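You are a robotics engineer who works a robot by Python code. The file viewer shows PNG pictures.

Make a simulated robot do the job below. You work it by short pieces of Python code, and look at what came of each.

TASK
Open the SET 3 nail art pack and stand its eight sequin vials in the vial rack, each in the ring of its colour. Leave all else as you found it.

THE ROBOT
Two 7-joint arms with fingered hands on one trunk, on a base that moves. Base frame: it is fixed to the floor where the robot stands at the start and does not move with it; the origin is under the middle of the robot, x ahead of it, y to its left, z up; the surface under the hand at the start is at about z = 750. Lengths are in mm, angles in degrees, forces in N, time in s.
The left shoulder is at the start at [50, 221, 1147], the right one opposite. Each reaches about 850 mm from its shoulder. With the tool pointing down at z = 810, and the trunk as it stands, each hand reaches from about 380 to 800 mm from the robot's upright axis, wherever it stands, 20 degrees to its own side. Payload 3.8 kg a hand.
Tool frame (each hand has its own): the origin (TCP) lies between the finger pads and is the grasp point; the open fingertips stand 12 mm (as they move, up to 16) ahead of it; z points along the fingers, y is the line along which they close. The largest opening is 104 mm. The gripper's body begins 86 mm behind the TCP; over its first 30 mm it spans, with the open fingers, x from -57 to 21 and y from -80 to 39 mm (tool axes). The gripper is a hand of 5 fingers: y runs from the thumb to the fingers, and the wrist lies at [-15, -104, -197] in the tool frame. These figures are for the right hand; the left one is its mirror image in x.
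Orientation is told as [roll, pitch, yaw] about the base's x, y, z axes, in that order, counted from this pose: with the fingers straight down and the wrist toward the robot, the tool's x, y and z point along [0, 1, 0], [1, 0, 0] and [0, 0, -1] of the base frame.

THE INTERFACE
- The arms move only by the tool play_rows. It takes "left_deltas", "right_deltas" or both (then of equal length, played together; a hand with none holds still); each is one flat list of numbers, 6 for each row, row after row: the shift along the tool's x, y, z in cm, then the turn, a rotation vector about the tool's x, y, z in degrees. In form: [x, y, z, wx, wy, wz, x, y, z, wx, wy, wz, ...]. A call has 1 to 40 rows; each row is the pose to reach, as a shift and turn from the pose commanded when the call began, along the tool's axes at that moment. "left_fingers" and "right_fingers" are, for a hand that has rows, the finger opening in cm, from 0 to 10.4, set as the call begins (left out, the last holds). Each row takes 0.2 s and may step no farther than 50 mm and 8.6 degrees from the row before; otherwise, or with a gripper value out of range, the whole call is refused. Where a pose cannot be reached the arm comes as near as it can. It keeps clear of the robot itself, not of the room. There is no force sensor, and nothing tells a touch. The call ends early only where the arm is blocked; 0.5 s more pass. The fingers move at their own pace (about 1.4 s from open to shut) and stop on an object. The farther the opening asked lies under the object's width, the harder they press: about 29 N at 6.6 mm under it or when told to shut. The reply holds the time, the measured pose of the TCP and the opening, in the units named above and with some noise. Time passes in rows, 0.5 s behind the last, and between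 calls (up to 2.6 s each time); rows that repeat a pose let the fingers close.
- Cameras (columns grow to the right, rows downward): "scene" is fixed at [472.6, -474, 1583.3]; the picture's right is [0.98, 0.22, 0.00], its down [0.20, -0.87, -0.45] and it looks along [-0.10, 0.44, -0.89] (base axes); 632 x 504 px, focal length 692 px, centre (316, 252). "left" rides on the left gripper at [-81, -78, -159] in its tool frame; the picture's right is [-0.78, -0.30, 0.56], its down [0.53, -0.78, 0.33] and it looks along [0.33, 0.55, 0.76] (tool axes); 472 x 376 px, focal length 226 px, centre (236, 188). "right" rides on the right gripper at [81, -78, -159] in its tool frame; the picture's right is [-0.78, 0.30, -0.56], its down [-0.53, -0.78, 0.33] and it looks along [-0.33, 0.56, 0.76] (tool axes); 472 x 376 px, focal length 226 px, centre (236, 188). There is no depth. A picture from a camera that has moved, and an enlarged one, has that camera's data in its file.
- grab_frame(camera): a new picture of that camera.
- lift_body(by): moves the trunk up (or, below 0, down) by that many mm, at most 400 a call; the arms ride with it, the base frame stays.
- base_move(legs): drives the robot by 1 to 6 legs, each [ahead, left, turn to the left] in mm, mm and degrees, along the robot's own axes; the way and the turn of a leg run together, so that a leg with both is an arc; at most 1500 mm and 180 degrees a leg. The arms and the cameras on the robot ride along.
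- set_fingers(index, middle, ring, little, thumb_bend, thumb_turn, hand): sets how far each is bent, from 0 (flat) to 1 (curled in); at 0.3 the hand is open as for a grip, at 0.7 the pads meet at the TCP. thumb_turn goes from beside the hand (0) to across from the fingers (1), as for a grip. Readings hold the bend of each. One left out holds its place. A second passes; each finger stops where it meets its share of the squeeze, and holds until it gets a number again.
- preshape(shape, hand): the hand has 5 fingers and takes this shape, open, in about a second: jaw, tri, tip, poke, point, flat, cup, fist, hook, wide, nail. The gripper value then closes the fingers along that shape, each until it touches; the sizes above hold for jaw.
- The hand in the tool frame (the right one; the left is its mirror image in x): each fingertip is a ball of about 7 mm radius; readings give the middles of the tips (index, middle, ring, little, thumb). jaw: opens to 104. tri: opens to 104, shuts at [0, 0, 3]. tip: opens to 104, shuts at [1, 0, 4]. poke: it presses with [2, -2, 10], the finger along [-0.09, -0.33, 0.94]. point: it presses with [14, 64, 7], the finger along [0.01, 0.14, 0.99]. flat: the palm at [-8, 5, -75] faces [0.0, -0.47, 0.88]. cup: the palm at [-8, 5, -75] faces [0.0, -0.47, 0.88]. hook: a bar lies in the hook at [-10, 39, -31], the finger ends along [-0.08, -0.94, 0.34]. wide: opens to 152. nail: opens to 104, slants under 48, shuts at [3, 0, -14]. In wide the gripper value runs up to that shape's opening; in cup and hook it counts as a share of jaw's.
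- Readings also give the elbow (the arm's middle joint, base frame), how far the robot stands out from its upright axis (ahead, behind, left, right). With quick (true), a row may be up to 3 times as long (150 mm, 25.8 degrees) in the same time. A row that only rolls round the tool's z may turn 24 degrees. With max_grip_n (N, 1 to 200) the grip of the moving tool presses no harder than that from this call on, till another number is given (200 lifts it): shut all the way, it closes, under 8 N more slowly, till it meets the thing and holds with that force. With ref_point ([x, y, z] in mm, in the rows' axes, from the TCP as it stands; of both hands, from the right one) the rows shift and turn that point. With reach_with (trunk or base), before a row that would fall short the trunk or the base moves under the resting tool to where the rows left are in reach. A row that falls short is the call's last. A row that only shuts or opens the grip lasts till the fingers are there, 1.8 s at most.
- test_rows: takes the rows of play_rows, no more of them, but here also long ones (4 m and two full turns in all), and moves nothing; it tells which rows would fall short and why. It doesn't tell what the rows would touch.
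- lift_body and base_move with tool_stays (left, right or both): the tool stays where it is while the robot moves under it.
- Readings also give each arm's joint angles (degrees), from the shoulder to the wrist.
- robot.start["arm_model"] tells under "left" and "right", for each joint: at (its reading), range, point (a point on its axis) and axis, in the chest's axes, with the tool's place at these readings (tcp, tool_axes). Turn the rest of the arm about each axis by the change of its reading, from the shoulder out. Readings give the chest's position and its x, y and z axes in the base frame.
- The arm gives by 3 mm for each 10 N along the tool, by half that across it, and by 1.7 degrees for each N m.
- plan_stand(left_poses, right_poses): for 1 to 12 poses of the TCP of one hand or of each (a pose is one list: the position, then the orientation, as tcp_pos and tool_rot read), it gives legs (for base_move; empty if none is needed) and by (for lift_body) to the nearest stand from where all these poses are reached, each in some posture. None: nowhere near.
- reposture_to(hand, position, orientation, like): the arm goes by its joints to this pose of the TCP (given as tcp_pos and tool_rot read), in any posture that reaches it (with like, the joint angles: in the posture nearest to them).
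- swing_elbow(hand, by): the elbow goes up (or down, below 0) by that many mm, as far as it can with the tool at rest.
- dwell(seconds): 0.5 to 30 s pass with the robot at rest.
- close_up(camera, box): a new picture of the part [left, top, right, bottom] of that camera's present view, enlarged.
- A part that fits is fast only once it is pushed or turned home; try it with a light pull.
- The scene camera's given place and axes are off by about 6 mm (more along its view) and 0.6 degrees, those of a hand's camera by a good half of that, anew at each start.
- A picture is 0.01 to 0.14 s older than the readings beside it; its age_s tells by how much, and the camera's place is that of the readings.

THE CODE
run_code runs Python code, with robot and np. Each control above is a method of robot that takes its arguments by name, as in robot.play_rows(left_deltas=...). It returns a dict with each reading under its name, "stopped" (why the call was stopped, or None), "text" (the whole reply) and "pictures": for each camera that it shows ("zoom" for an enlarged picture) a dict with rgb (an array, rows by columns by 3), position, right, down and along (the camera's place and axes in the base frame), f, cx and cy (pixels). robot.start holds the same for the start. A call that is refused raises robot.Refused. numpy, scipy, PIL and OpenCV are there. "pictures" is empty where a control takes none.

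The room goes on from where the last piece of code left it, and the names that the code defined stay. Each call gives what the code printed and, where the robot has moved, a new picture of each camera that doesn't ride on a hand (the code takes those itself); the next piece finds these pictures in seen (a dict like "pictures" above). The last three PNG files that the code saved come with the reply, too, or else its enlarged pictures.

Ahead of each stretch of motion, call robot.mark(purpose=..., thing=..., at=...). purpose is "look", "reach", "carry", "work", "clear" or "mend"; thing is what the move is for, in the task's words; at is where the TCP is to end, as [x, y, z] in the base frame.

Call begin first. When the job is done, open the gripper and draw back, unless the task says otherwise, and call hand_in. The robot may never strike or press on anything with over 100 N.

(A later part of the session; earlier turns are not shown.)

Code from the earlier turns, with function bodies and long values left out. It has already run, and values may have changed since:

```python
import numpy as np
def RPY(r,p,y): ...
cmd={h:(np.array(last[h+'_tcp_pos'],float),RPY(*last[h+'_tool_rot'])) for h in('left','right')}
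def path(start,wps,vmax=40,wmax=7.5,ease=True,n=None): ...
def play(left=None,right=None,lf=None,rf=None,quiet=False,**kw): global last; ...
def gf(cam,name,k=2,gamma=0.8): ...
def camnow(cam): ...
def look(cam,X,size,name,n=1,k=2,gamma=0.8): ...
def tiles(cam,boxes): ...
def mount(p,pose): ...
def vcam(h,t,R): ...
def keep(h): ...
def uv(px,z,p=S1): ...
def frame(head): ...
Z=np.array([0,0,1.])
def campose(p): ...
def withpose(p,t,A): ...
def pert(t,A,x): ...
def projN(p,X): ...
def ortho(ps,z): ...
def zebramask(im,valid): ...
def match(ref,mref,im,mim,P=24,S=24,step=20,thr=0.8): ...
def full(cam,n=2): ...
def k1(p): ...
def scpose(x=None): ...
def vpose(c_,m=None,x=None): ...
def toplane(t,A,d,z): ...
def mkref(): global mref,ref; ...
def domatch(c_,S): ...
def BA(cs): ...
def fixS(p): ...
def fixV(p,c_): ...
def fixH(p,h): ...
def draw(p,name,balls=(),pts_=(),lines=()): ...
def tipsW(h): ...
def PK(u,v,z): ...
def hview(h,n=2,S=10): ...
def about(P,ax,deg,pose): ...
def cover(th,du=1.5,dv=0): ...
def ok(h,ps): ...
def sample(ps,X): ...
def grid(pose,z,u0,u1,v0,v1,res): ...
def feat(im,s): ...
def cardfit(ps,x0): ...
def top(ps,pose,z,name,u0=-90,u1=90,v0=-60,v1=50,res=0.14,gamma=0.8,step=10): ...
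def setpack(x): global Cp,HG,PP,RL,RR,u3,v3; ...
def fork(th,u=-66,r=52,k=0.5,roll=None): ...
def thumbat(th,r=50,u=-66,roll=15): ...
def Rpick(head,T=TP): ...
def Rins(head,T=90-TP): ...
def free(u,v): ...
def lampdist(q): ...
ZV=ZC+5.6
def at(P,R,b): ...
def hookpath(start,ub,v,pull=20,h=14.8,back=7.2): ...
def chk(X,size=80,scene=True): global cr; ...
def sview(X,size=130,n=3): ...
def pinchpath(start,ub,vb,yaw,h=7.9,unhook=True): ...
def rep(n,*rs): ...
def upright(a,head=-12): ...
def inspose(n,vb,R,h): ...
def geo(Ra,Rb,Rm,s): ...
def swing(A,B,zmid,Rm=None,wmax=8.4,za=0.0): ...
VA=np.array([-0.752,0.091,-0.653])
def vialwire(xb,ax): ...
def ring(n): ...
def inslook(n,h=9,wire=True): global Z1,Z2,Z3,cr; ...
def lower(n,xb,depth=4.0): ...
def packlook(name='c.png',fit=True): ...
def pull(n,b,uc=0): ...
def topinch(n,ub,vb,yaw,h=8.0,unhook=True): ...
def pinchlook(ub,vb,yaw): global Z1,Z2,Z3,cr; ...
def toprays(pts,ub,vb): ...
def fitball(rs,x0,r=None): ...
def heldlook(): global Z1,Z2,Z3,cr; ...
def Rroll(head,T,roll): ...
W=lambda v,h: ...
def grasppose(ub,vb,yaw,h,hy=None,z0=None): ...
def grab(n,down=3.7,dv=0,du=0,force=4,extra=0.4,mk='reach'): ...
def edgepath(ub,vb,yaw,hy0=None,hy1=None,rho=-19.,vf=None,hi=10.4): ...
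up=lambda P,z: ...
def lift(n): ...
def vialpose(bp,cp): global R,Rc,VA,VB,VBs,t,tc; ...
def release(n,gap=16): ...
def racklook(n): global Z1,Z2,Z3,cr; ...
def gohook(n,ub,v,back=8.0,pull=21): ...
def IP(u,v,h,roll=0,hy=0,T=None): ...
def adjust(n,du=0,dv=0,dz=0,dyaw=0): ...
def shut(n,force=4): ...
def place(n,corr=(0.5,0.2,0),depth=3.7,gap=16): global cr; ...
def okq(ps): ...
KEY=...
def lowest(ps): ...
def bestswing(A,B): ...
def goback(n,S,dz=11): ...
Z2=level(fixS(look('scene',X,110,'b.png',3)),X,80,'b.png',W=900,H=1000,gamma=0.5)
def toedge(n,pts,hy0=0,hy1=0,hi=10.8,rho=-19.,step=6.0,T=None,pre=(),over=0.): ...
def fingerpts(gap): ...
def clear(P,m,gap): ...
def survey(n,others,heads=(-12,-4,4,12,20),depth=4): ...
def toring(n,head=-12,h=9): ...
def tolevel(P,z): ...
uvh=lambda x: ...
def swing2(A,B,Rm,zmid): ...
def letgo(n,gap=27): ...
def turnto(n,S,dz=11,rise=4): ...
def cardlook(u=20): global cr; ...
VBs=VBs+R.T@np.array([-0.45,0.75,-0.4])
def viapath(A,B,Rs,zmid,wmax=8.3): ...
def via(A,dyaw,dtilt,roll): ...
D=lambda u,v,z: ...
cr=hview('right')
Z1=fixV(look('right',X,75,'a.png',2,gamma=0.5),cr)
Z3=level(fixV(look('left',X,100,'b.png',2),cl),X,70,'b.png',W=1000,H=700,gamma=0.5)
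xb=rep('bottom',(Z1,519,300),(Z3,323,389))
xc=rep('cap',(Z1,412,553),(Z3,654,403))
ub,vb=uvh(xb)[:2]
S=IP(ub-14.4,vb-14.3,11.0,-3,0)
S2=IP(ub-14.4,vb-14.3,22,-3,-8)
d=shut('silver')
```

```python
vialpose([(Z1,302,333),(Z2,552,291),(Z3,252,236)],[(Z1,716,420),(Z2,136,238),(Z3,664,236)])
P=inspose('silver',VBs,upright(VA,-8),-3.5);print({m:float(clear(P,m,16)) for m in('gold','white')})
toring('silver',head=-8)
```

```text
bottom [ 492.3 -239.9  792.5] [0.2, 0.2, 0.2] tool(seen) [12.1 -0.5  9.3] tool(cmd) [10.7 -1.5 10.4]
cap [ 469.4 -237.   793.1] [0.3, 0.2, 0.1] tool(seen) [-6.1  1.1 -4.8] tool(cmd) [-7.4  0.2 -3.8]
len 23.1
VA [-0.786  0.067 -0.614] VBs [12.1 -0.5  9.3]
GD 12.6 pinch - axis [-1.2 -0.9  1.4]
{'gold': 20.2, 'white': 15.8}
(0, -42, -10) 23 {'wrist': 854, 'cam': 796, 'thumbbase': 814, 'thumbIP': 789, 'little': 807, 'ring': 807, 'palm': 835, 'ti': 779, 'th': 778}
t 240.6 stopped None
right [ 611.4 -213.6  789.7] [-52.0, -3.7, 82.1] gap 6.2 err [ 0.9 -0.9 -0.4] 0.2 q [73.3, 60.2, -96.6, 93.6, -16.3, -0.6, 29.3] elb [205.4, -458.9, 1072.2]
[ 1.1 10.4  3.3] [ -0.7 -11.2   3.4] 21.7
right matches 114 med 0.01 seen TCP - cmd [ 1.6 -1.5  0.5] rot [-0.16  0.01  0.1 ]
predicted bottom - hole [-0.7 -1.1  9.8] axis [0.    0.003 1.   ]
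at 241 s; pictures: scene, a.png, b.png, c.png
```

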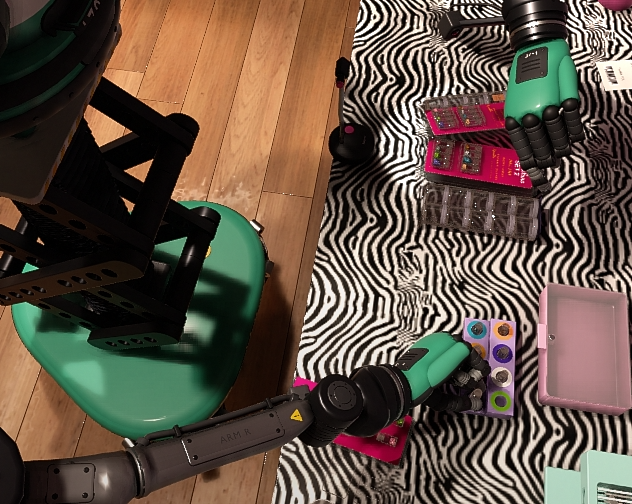

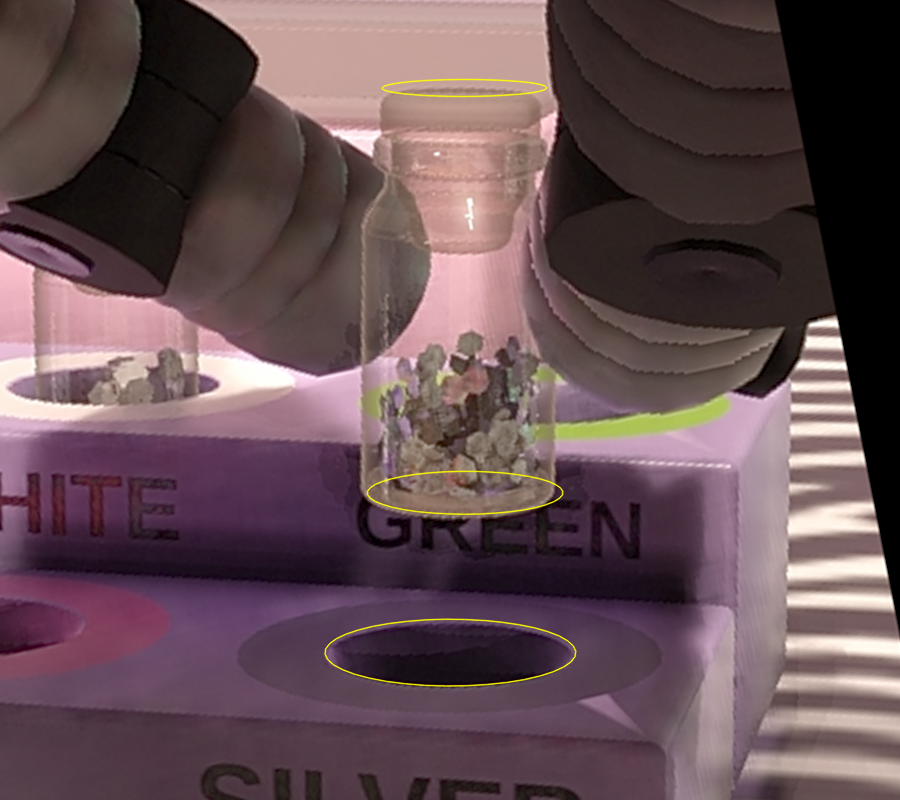

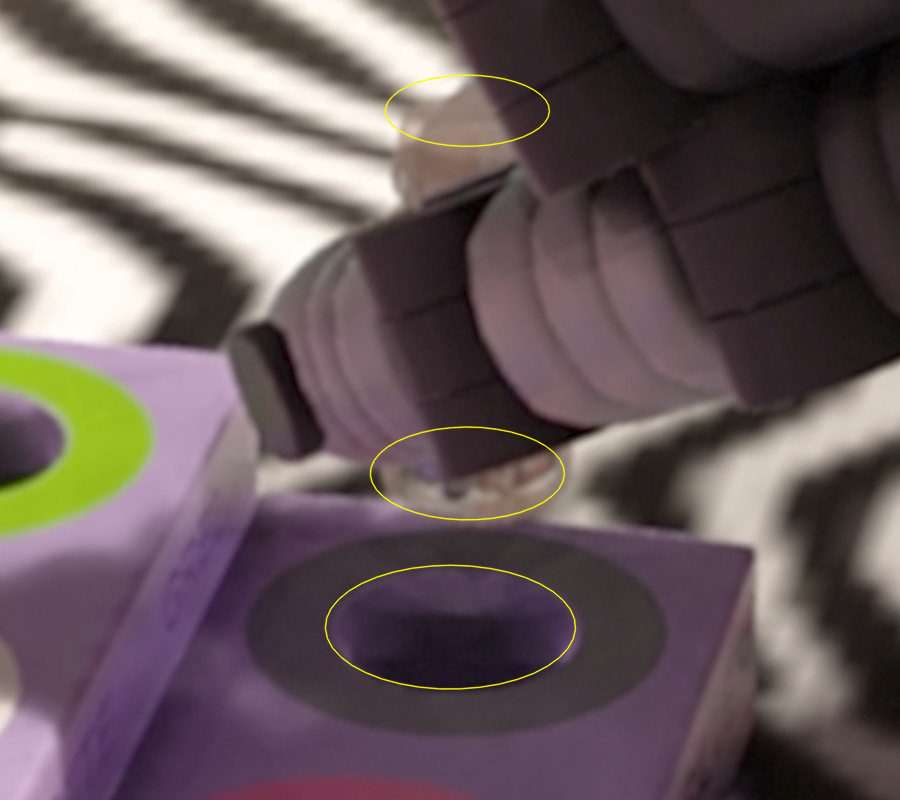

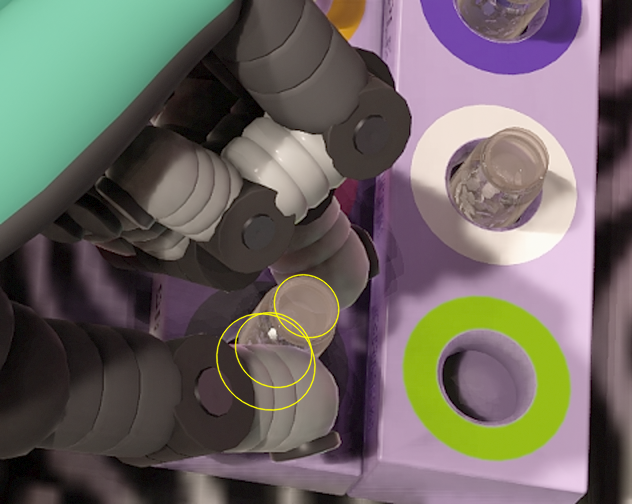

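```python
t,R=cr['tcp'];VBs=VBs+R.T@np.array([-0.15,0.35,-0.2])
place('silver',corr=(0.1,0,0),depth=3.4,gap=16)
```

```text
t 241.9 stopped None
right [ 611.1 -212.8  776.3] [-52.0, -3.7, 82.0] gap 6.3 err [-0.2 -0.8 -0.8] 0.1 q [68.5, 58.8, -92.4, 91.6, -17.4, -0.1, 28.2] elb [200.1, -456.2, 1058.3]
right matches 101 med 0.02 seen TCP - cmd [ 1.4 -0.7 -0.4] rot [-0.08  0.02 -0.  ]
bottom - hole [-0.4  0.8 -4.3]
t 243.9 stopped None
right [ 599.1 -211.8  791.2] [-52.0, -3.8, 82.0] gap 14.3 err [-0.2 -0.9  0.1] 0.0 q [72.5, 61.7, -96.3, 96.5, -16.3, -2.1, 28.8] elb [197.3, -464.2, 1075.4]
right matches 124 med 0.02 seen TCP - cmd [ 1.2 -0.8  0.3] rot [-0.06  0.01  0.  ]
at 244 s; pictures: scene, b.png, a.png, c.png
```

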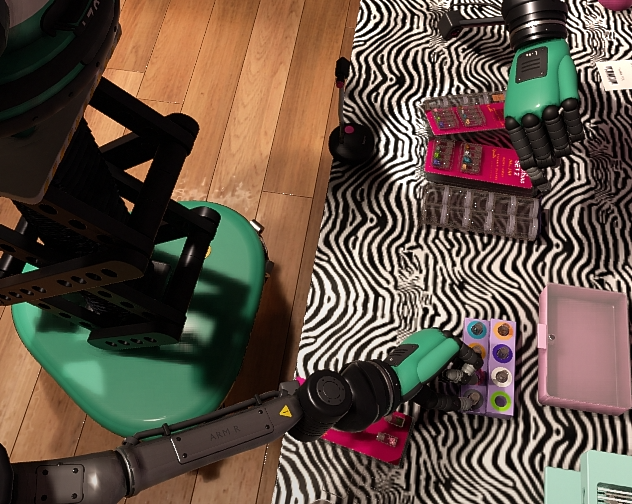

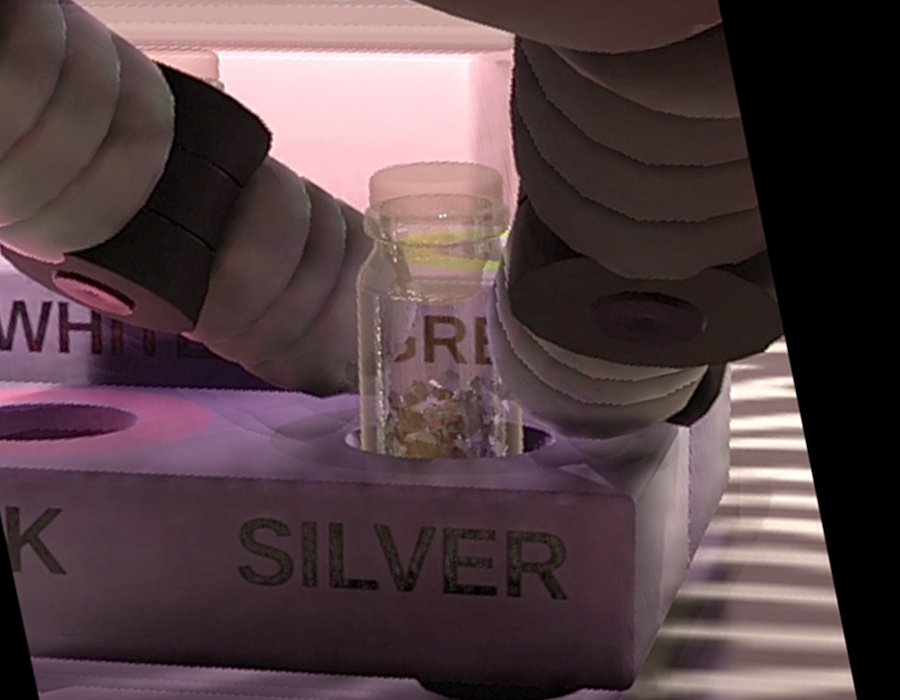

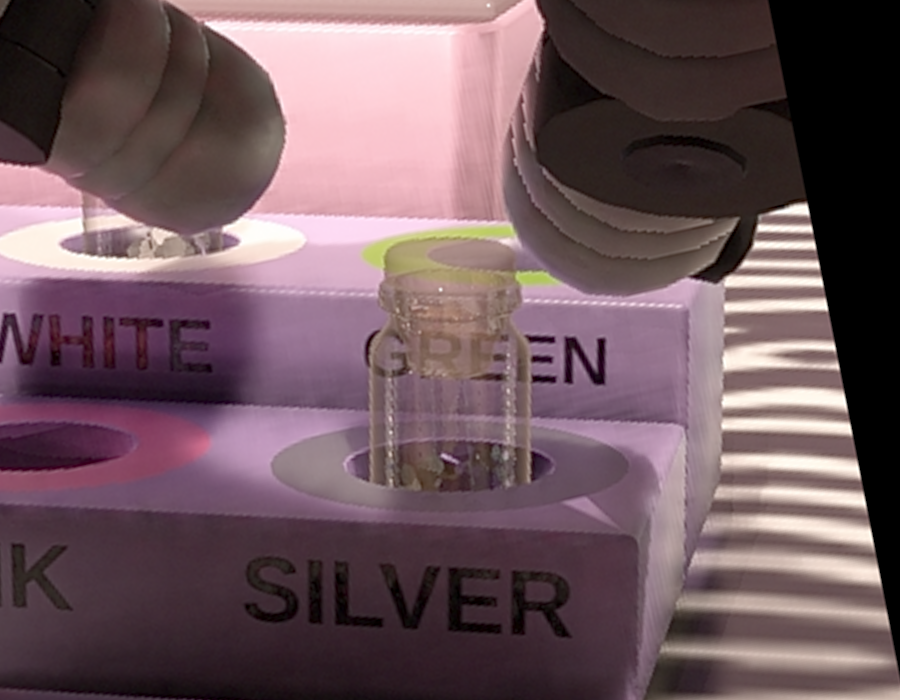

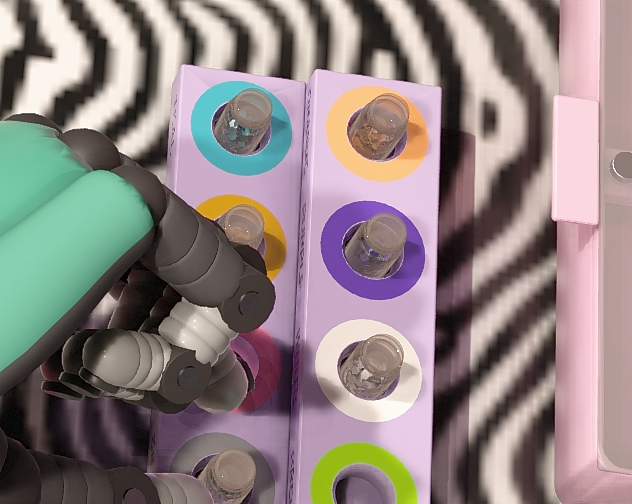

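```python
S=IP(53.2,5.3,11.6,-6,0)
fin=[S,IP(53.2,15.1,10.9,-19,0),up(IP(53.2,17,10.9,-19,0),26)]
A=cmd['right'];Bp=up(S,11)
for Rm in[(12,-56,-5),(25,-50,0),(20,-62,-5),(0,-42,-10)]:
    ps=swing(A,Bp,838,Rm=RPY(*Rm));good=okq(ps+fin)[0];print(Rm,len(ps),good,min(lowest(ps).values()))
    if good: break
assert good
robot.mark(purpose='reach',thing='green sequin vial',at=[float(x) for x in S[0]])
play(right=ps)
cardlook(50)
X=PK(55,8,ZV+5);Z1=fixV(look('right',X,75,'a.png',2,gamma=0.5),cr)
```

```text
(12, -56, -5) 23 True 773
t 249.6 stopped None
right [ 520.9 -256.6  783.8] [38.0, -6.0, -97.5] gap 14.3 err [ 1.8 -0.5 -1.1] 0.0 q [14.5, 9.8, -24.1, 103.5, -44.3, -96.4, 124.0] elb [111.3, -259.4, 862.9]
right matches 38 med 0.01 seen TCP - cmd [ 0.7  1.  -1.9] rot [-0.04 -0.06 -0.08]
index [53.3  6.4 21.7] thumb [52.7 36.5 18.8]
at 250 s; pictures: scene, c.png, a.png
```

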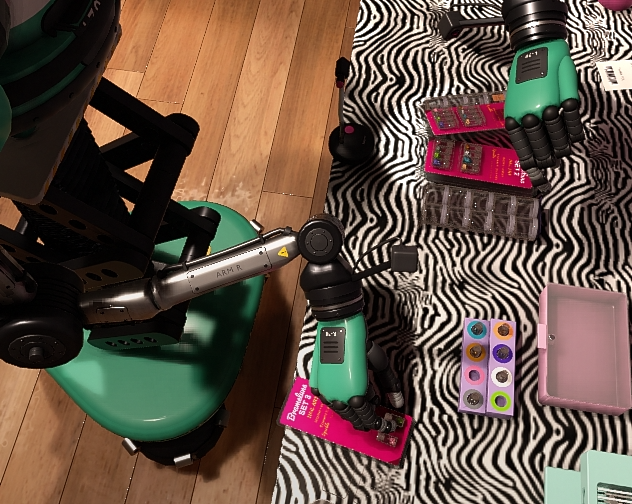

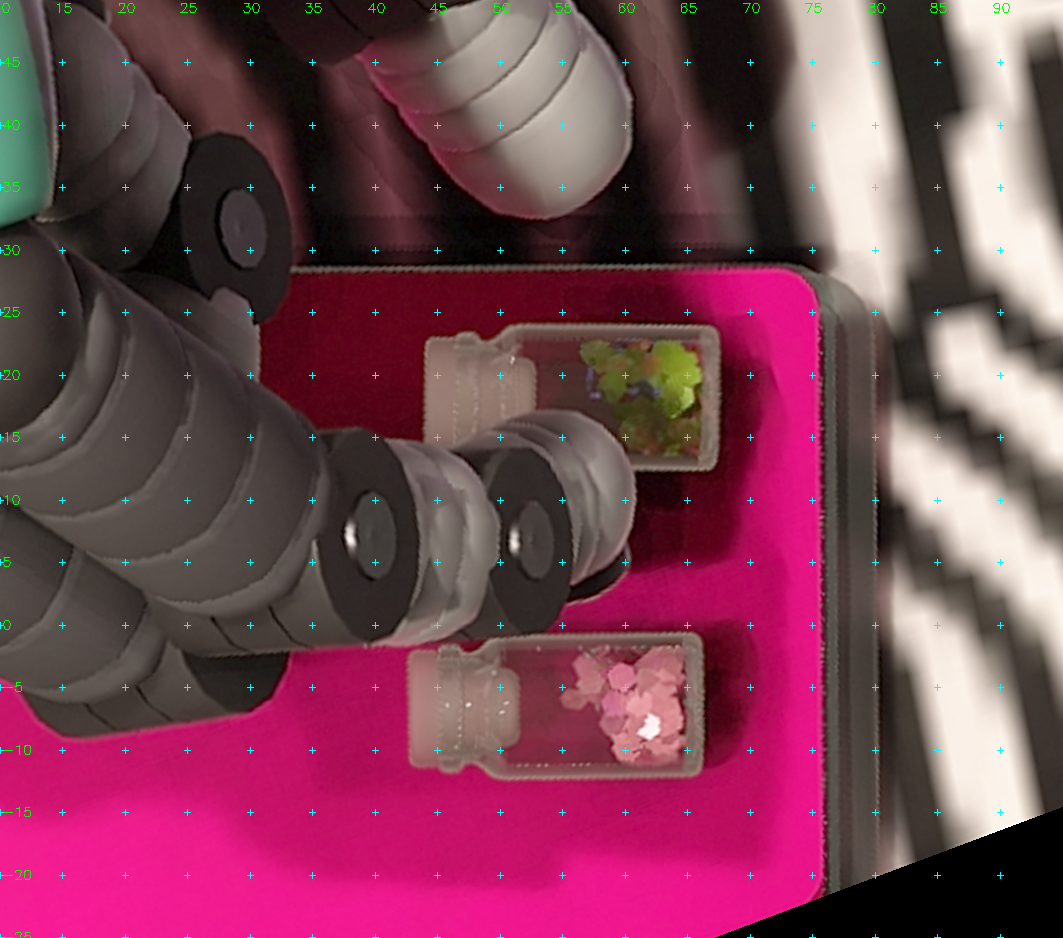

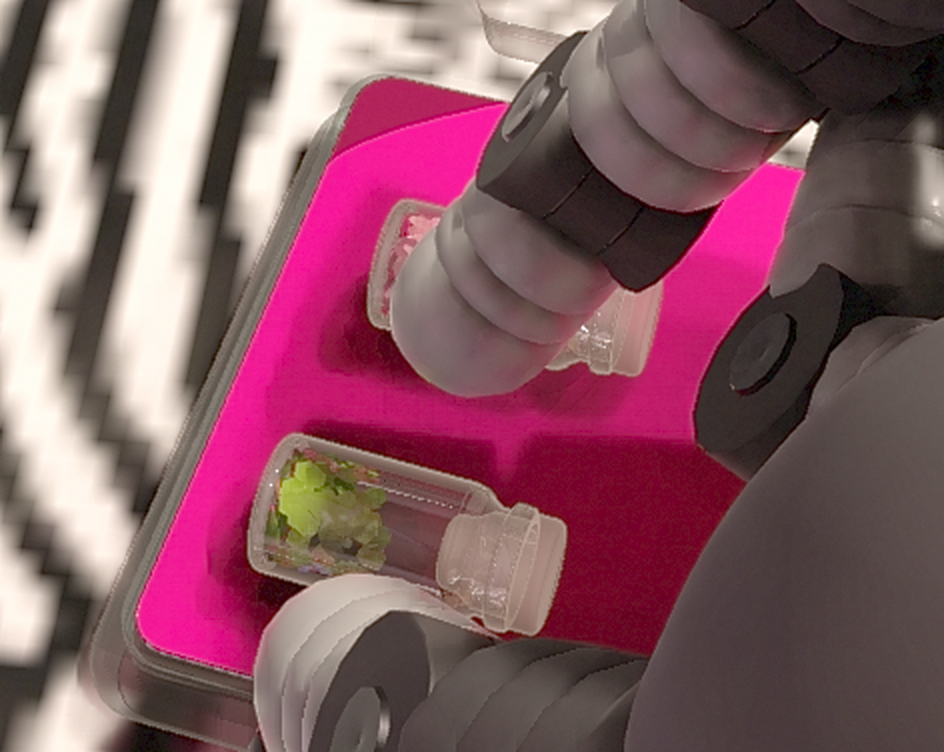

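```python
toedge('green',[(53.4,5.4),53.5],hi=11.2,pre=[IP(53.3,5.3,17,-6),IP(53.4,5.4,12.8,-6)],over=0.2)
pinchlook(67,30,0)
```

```text
t 251.1 stopped None
right [ 521.9 -247.   769.2] [38.2, -18.9, -97.5] gap 14.3 err [ 1.2 -0.9 -0.6] 0.2 q [17.6, 8.4, -30.8, 93.1, -55.0, -98.3, 125.6] elb [121.6, -248.8, 863.1]
right matches 32 med 0.02 seen TCP - cmd [ 1.5 -0.3 -1.5] rot [ 0.12 -0.07  0.  ]
index [55.3 15.1  9.3] thumb [54.2 45.1 -0.4] apart 31.5 gap 14.3
at 251 s; pictures: scene, b.png, c.png, a.png
```

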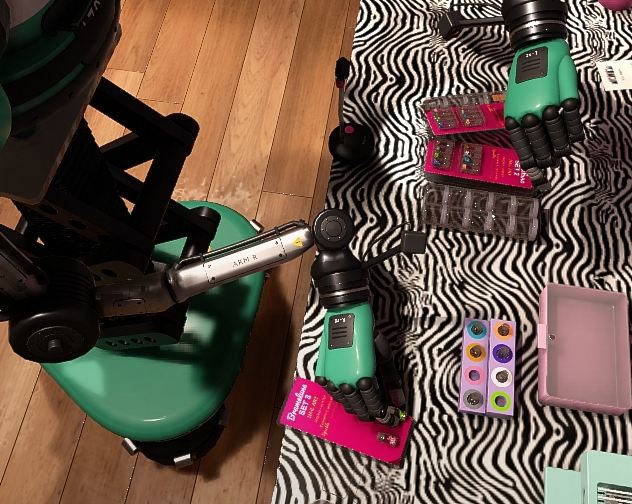

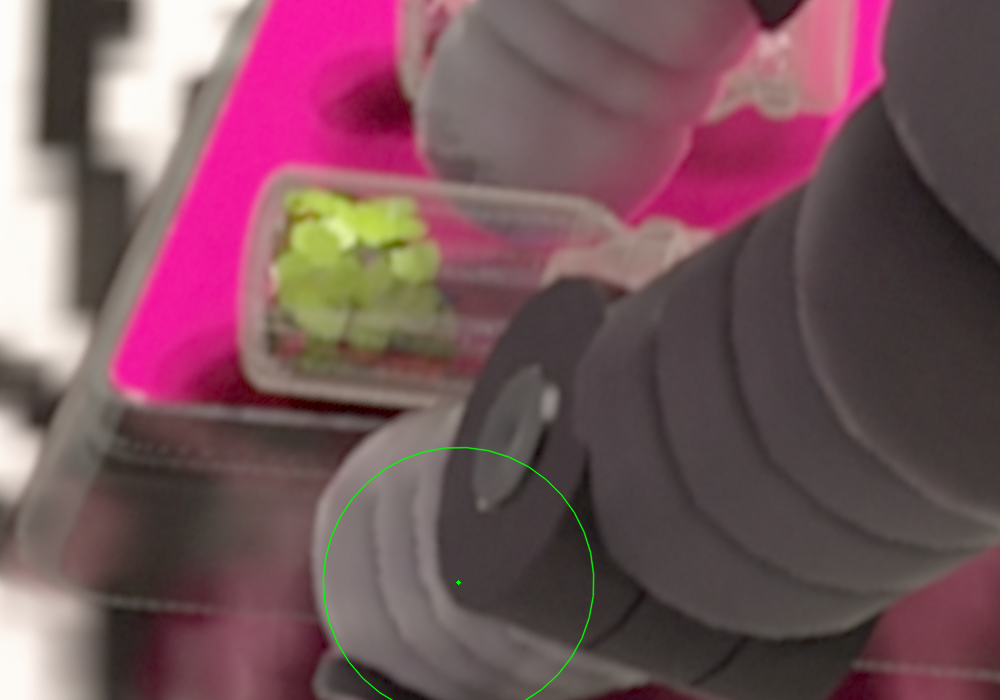

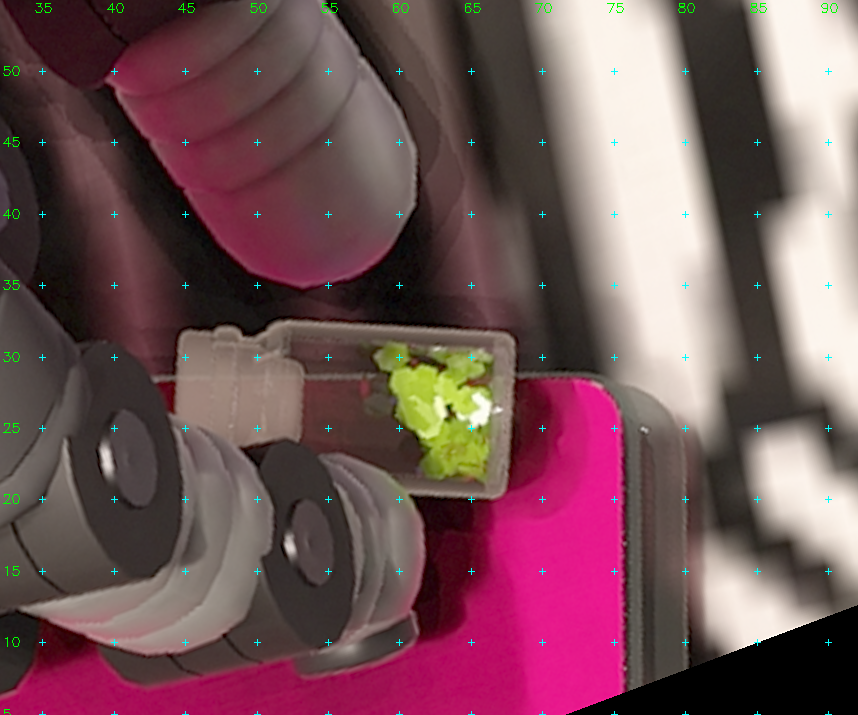

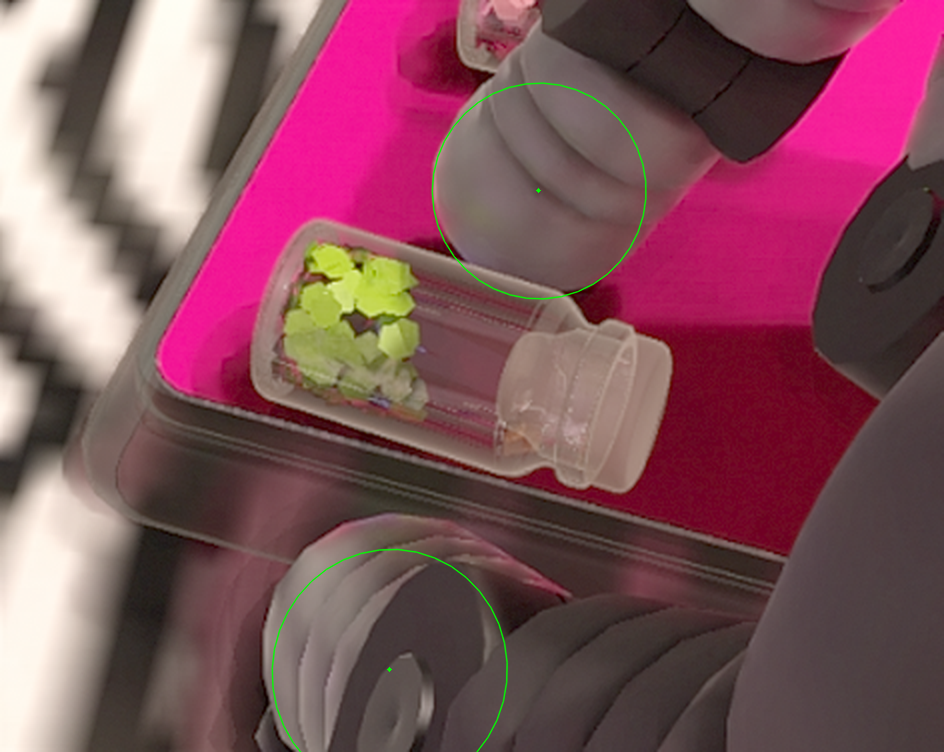

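```python
d=shut('green')
if 20<d<26: lift('green')
else: pinchlook(67,30,0)
```

```text
t 252.4 stopped None
right [ 521.8 -247.2  769.2] [38.2, -18.9, -97.5] gap 4.2 err [ 1.1 -1.1 -0.6] 0.2 q [17.5, 8.5, -30.7, 93.2, -54.9, -98.3, 125.6] elb [121.6, -248.8, 863.1]
[1.7 9.9 5.3] [  0.  -11.9   2.2] 22.1 [0.66, 0.97, 0.99, 1.0, 0.68, 1.0]
t 253.6 stopped None
right [ 521.  -243.2  795.7] [38.2, -18.8, -97.5] gap 4.2 err [ 0.   1.  -0.1] 0.3 q [18.5, 9.1, -31.4, 97.0, -54.5, -101.3, 122.3] elb [129.7, -251.7, 864.5]
[1.7 9.9 5.3] [  0.  -11.9   2.2] 22.1 [0.66, 0.98, 1.0, 1.0, 0.68, 1.0]
right matches 43 med 0.02 seen TCP - cmd [ 0.2  1.  -2. ] rot [ 0.16 -0.09 -0.03]
at 254 s; pictures: scene, a.png, b.png, c.png
```

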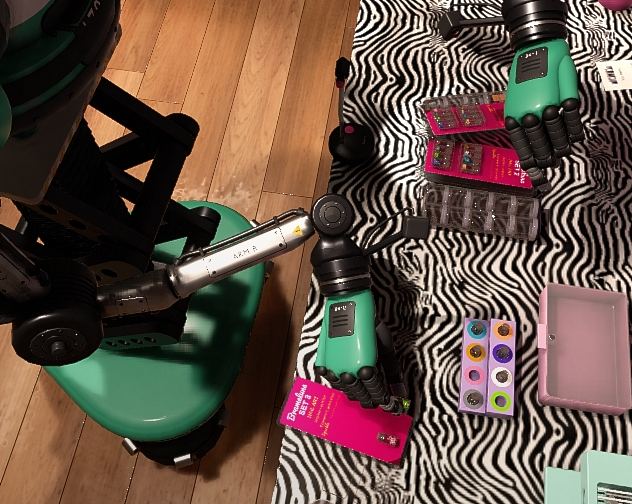

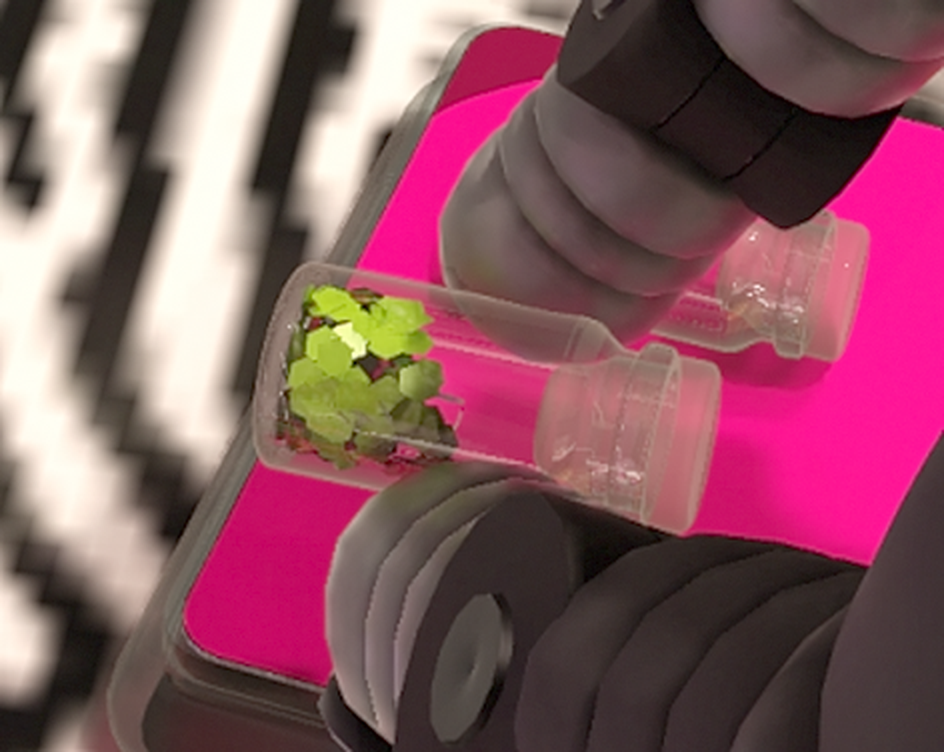

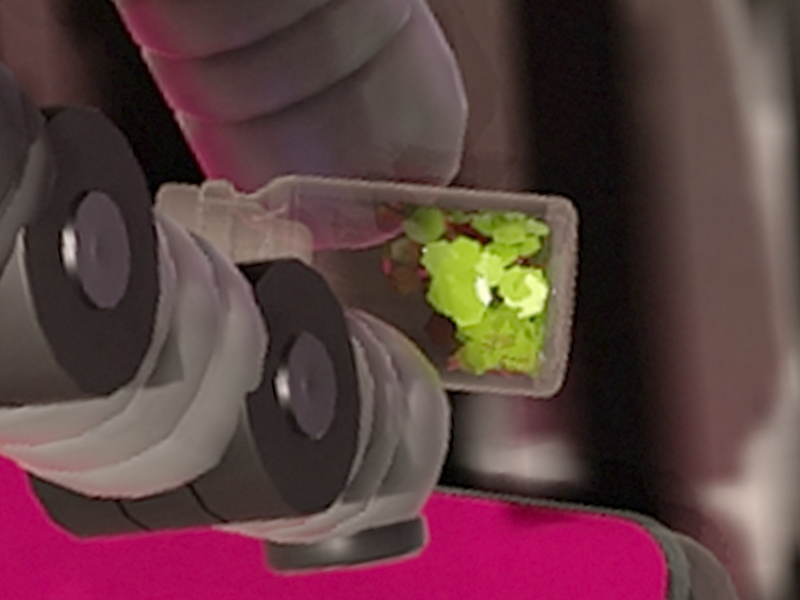

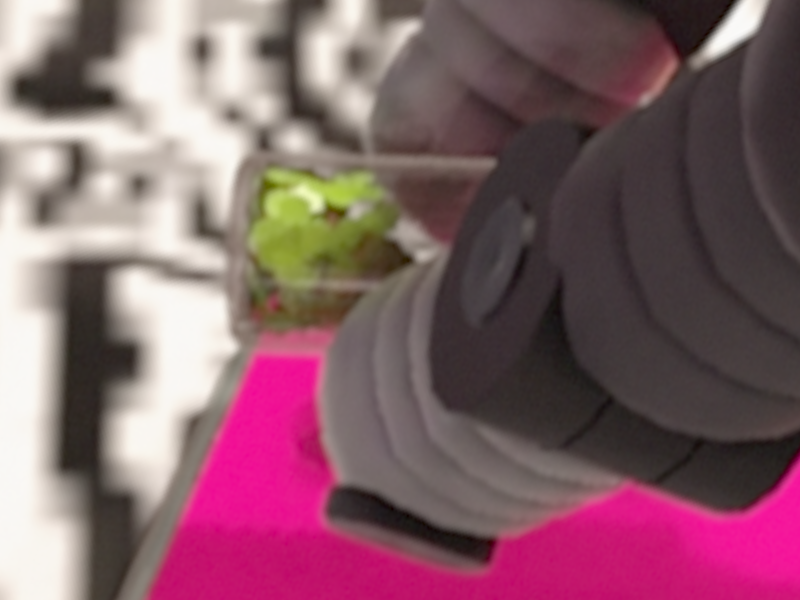

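```python
vialpose([(Z1,281,365),(Z2,567,297),(Z3,243,252)],[(Z1,695,447),(Z2,152,266),(Z3,655,262)])
for hd in(10,14,18):
    P=inspose('green',VBs,upright(VA,hd),-3.5);print(hd,{m:[float(clear(P,m,g)) for g in(9,16)] for m in('white','silver')})
toring('green',head=15,h=11)
```

```text
bottom [ 537.3 -244.8  792.3] [0.3, 0.1, 0.3] tool(seen) [11.9 -1.  11. ] tool(cmd) [11.1 -2.5 12.3]
cap [ 514.2 -243.6  792.8] [0.6, 0.2, 0.4] tool(seen) [-6.3  0.9 -3.1] tool(cmd) [-7.2 -0.7 -1.9]
len 23.1
VA [-0.788  0.082 -0.611] VBs [11.9 -1.  11. ]
GD 13.5 pinch - axis [-0.3 -0.7  0.2]
10 {'white': [3.9, 1.6], 'silver': [15.7, 17.2]}
14 {'white': [5.0, 2.4], 'silver': [14.4, 15.8]}
18 {'white': [5.8, 2.6], 'silver': [13.2, 14.4]}
(0, -42, -10) 27 {'wrist': 853, 'cam': 806, 'thumbbase': 822, 'thumbIP': 794, 'little': 807, 'ring': 807, 'palm': 835, 'ti': 791, 'th': 786}
t 259.4 stopped None
right [ 639.4 -211.5  801.3] [-52.4, -4.6, 105.4] gap 4.3 err [-0.7 -0.2 -0.7] 0.4 q [44.2, 42.0, -38.9, 69.4, -66.4, 50.7, 43.3] elb [203.1, -400.5, 975.9]
[ 0.6 10.3  4.6] [ -0.9 -12.3   3.1] 22.7
right matches 91 med 0.01 seen TCP - cmd [ 1.   0.7 -0.2] rot [-0.05 -0.24  0.2 ]
predicted bottom - hole [-1.2  0.6 11. ] axis [-0.004  0.001  1.   ]
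at 259 s; pictures: scene, a.png, b.png, c.png
```

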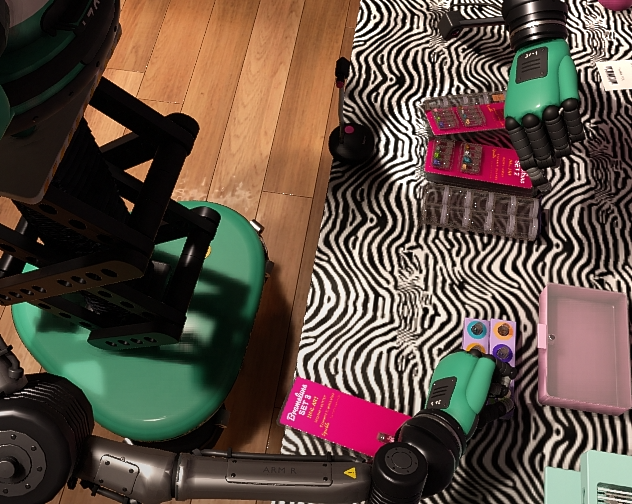

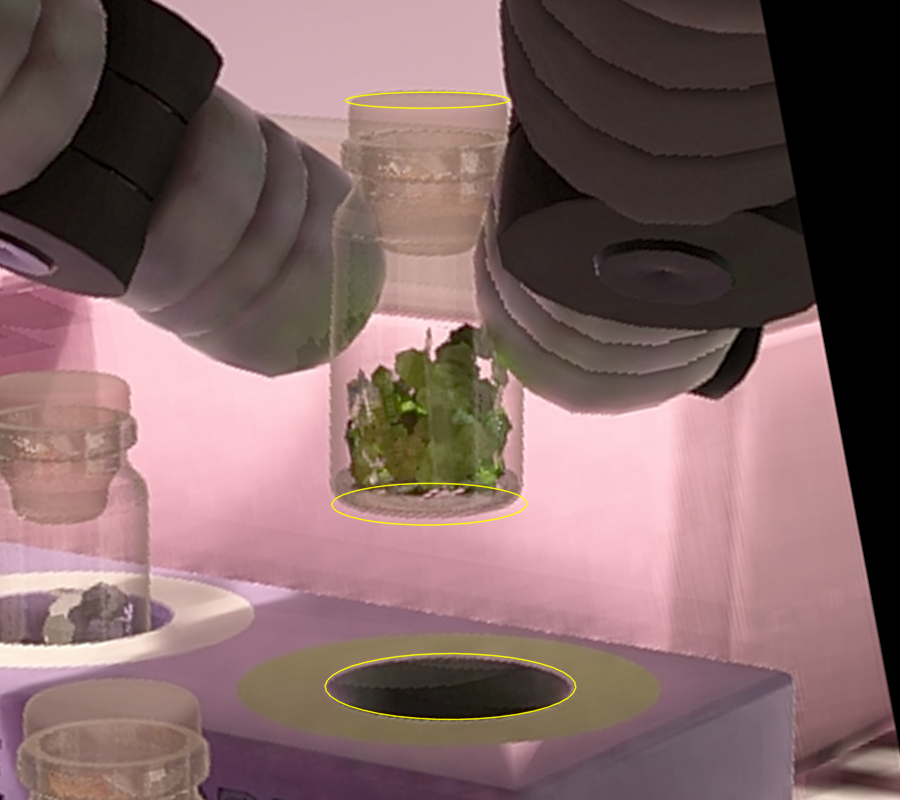

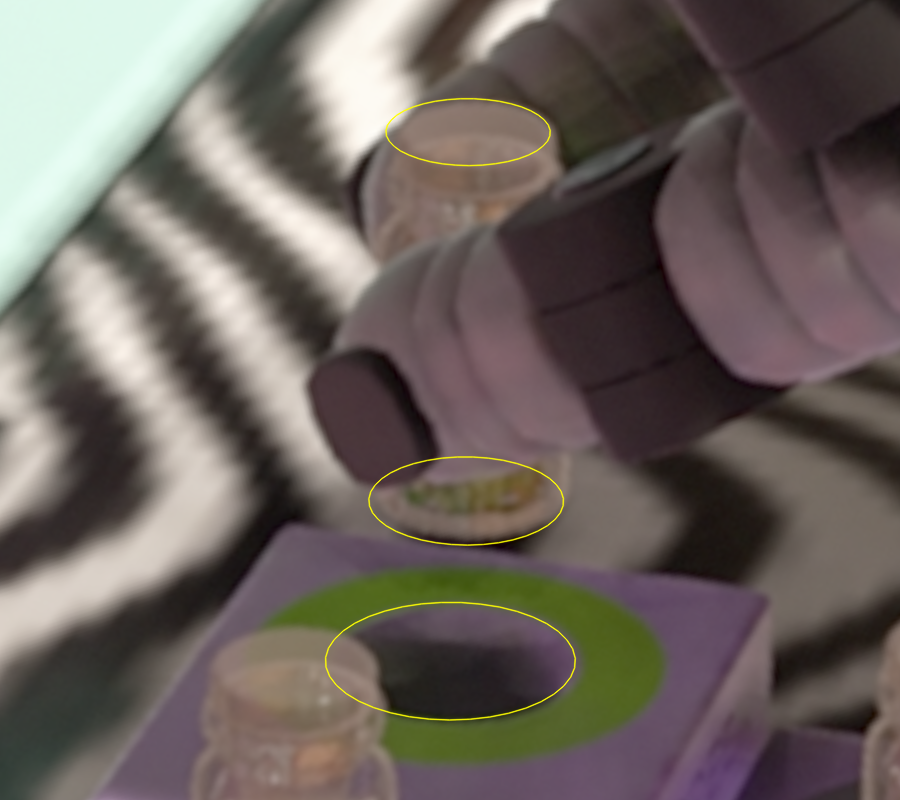

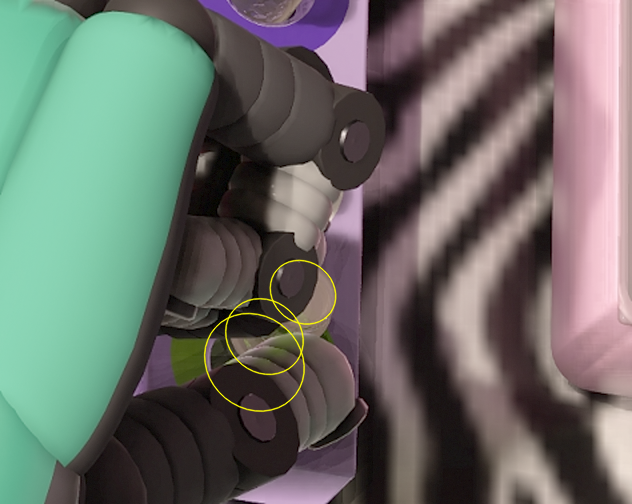

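```python
place('green',corr=(0.1,0.1,0.2),depth=3.7,gap=16)
```

```text
t 260.5 stopped None
right [ 639.8 -211.9  786. ] [-52.4, -4.7, 105.0] gap 2.4 err [-1.4  0.1 -1.1] 0.2 q [44.0, 40.4, -38.8, 66.5, -65.9, 51.0, 40.7] elb [206.5, -393.4, 968.6]
right matches 27 med 0.03 seen TCP - cmd [ 1.3  0.3 -0.1] rot [ 0.12 -0.14  0.17]
bottom - hole [ 0.1 -0.4 -3.8]
t 262.8 stopped None
right [ 629.1 -215.1  800.5] [-52.4, -4.7, 105.0] gap 16.6 err [-0.7  0.7 -0.6] 0.2 q [42.2, 44.0, -38.4, 72.3, -65.7, 49.9, 43.8] elb [194.7, -410.3, 979.1]
right matches 112 med 0.02 seen TCP - cmd [1.4 0.5 0.5] rot [-0.   -0.14 -0.03]
at 263 s; pictures: scene, b.png, a.png, c.png
```

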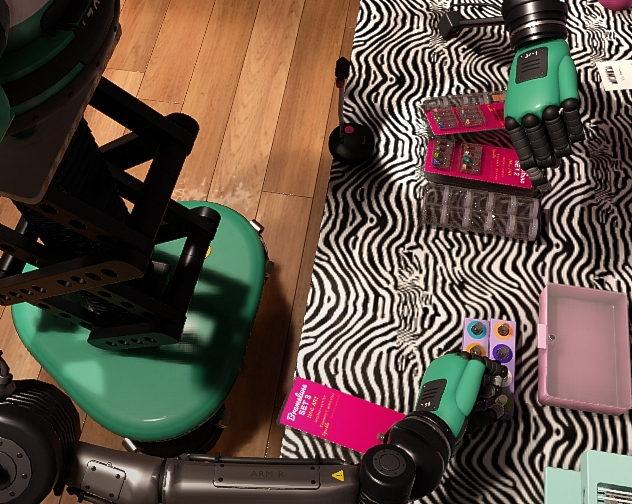

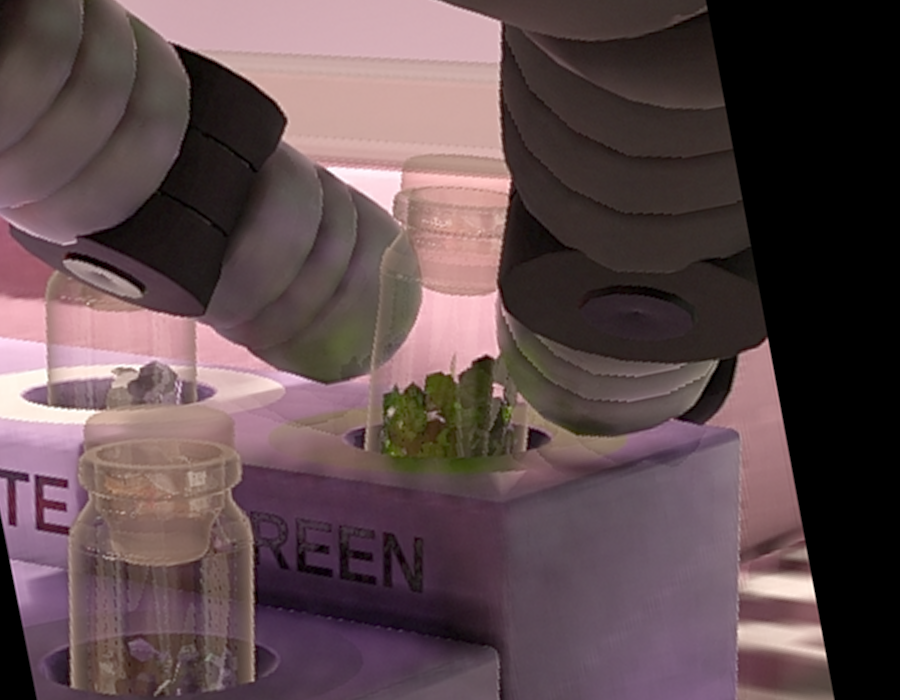

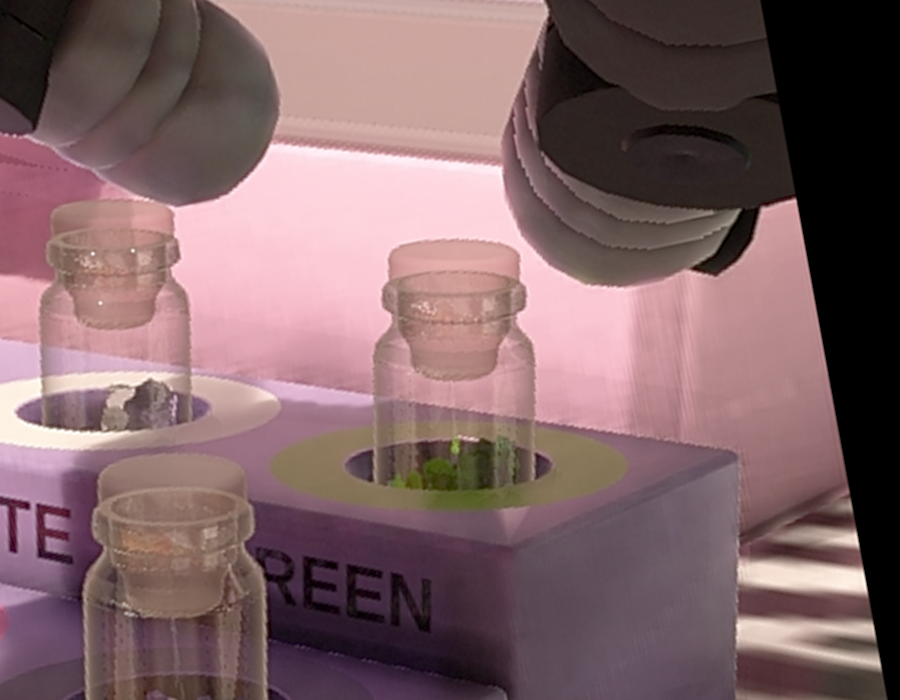

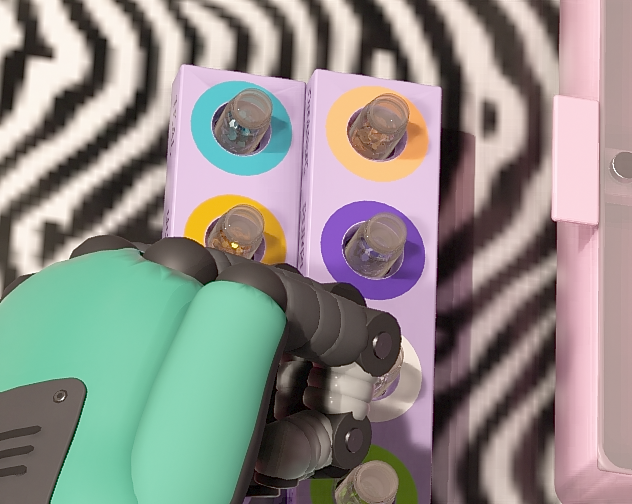

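```python
S=IP(55.6,-20.6,11.0,0,0)
fin=[S,IP(55,5,11,0,0),IP(53.2,15.6,10.9,-19,0),up(IP(53.2,17,10.9,-19,0),26)]
def jard(ps):
    o=[]
    for p,R in ps:
        for k,(x,r) in KEY.items():
            w=p+R@np.array(x,float);o.append(np.hypot(max(np.hypot(w[0]-466,w[1]+392)-30,0),max(w[2]-835,0))-r)
    return round(min(o))
A=cmd['right'];Bp=up(S,11)
for Rm in[(0,-42,-10),(10,-50,-5),(12,-56,-5),(25,-50,0)]:
    ps=swing(A,Bp,838,Rm=RPY(*Rm));good=okq(ps+fin)[0];print(Rm,len(ps),good,min(lowest(ps).values()),'jar',jard(ps))
ps=swing(A,Bp,838,Rm=RPY(12,-54,-5));assert okq(ps+fin)[0] and jard(ps)>5
robot.mark(purpose='reach',thing='pink sequin vial',at=[float(x) for x in S[0]])
play(right=ps)
cardlook(50)
```

```text
(0, -42, -10) 27 True 775 jar 9
(10, -50, -5) 25 True 775 jar 8
(12, -56, -5) 25 True 775 jar 4
(25, -50, 0) 26 True 775 jar 2
t 268.6 stopped None
right [ 518.8 -281.3  784.5] [38.2, 0.3, -97.4] gap 16.6 err [ 0.7  0.9 -1.4] 0.4 q [10.4, 7.0, -14.3, 107.6, -40.7, -89.8, 119.2] elb [91.4, -247.4, 858.8]
right matches 43 med 0.01 seen TCP - cmd [ 1.2  1.2 -2.3] rot [ 0.27 -0.1   0.07]
index [ 56.2 -19.3  20.6] thumb [55.5 11.  21. ]
at 269 s; pictures: scene, c.png
```

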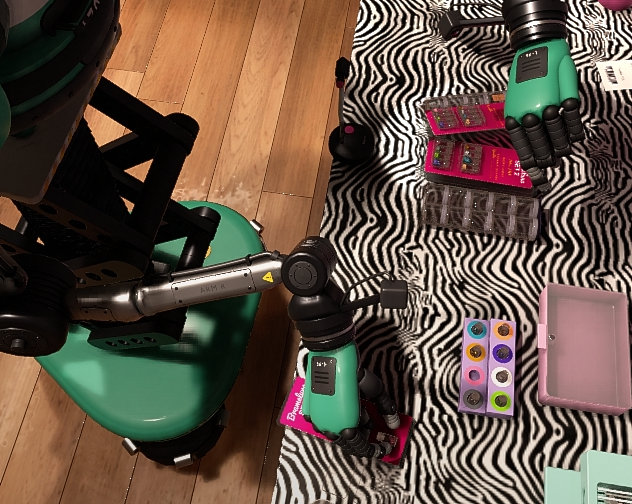

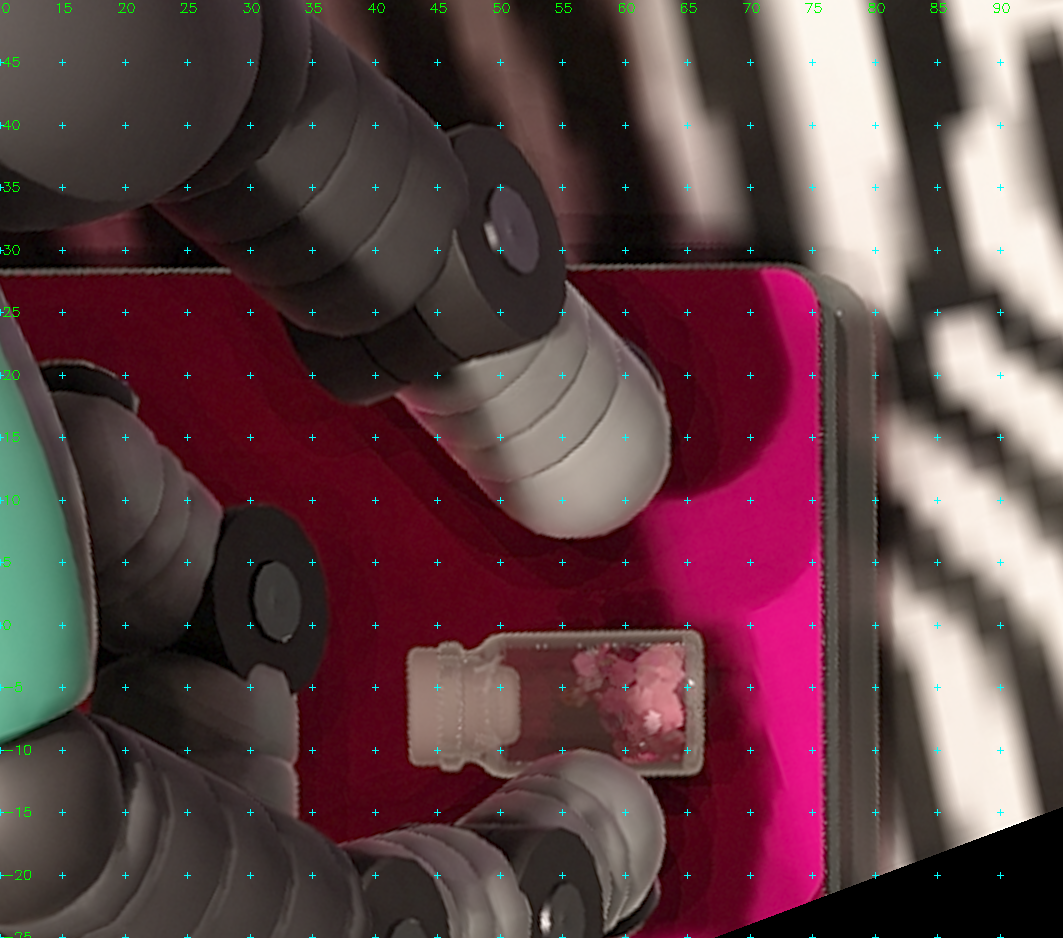

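```python
toedge('pink',[(55.1,-21.5),(54.8,0),52.2],hi=11.3,hy0=0,hy1=-1,pre=[IP(55.3,-21.2,16.5),IP(55.1,-21.5,12.6)],over=0.7)
pinchlook(66,30,0)
```

```text
t 271.3 stopped None
right [ 520.8 -245.   769.9] [38.2, -18.9, -98.3] gap 16.6 err [1.  0.5 0.1] 0.3 q [20.4, 11.8, -35.2, 92.7, -50.5, -102.4, 128.5] elb [136.2, -261.9, 867.6]
right matches 34 med 0.01 seen TCP - cmd [ 1.1  0.7 -0.7] rot [ 0.06 -0.07  0.17]
index [52.  15.   9.6] thumb [52.4 46.6  0.2] apart 33.0 gap 16.6
at 271 s; pictures: scene, b.png, c.png, a.png
```

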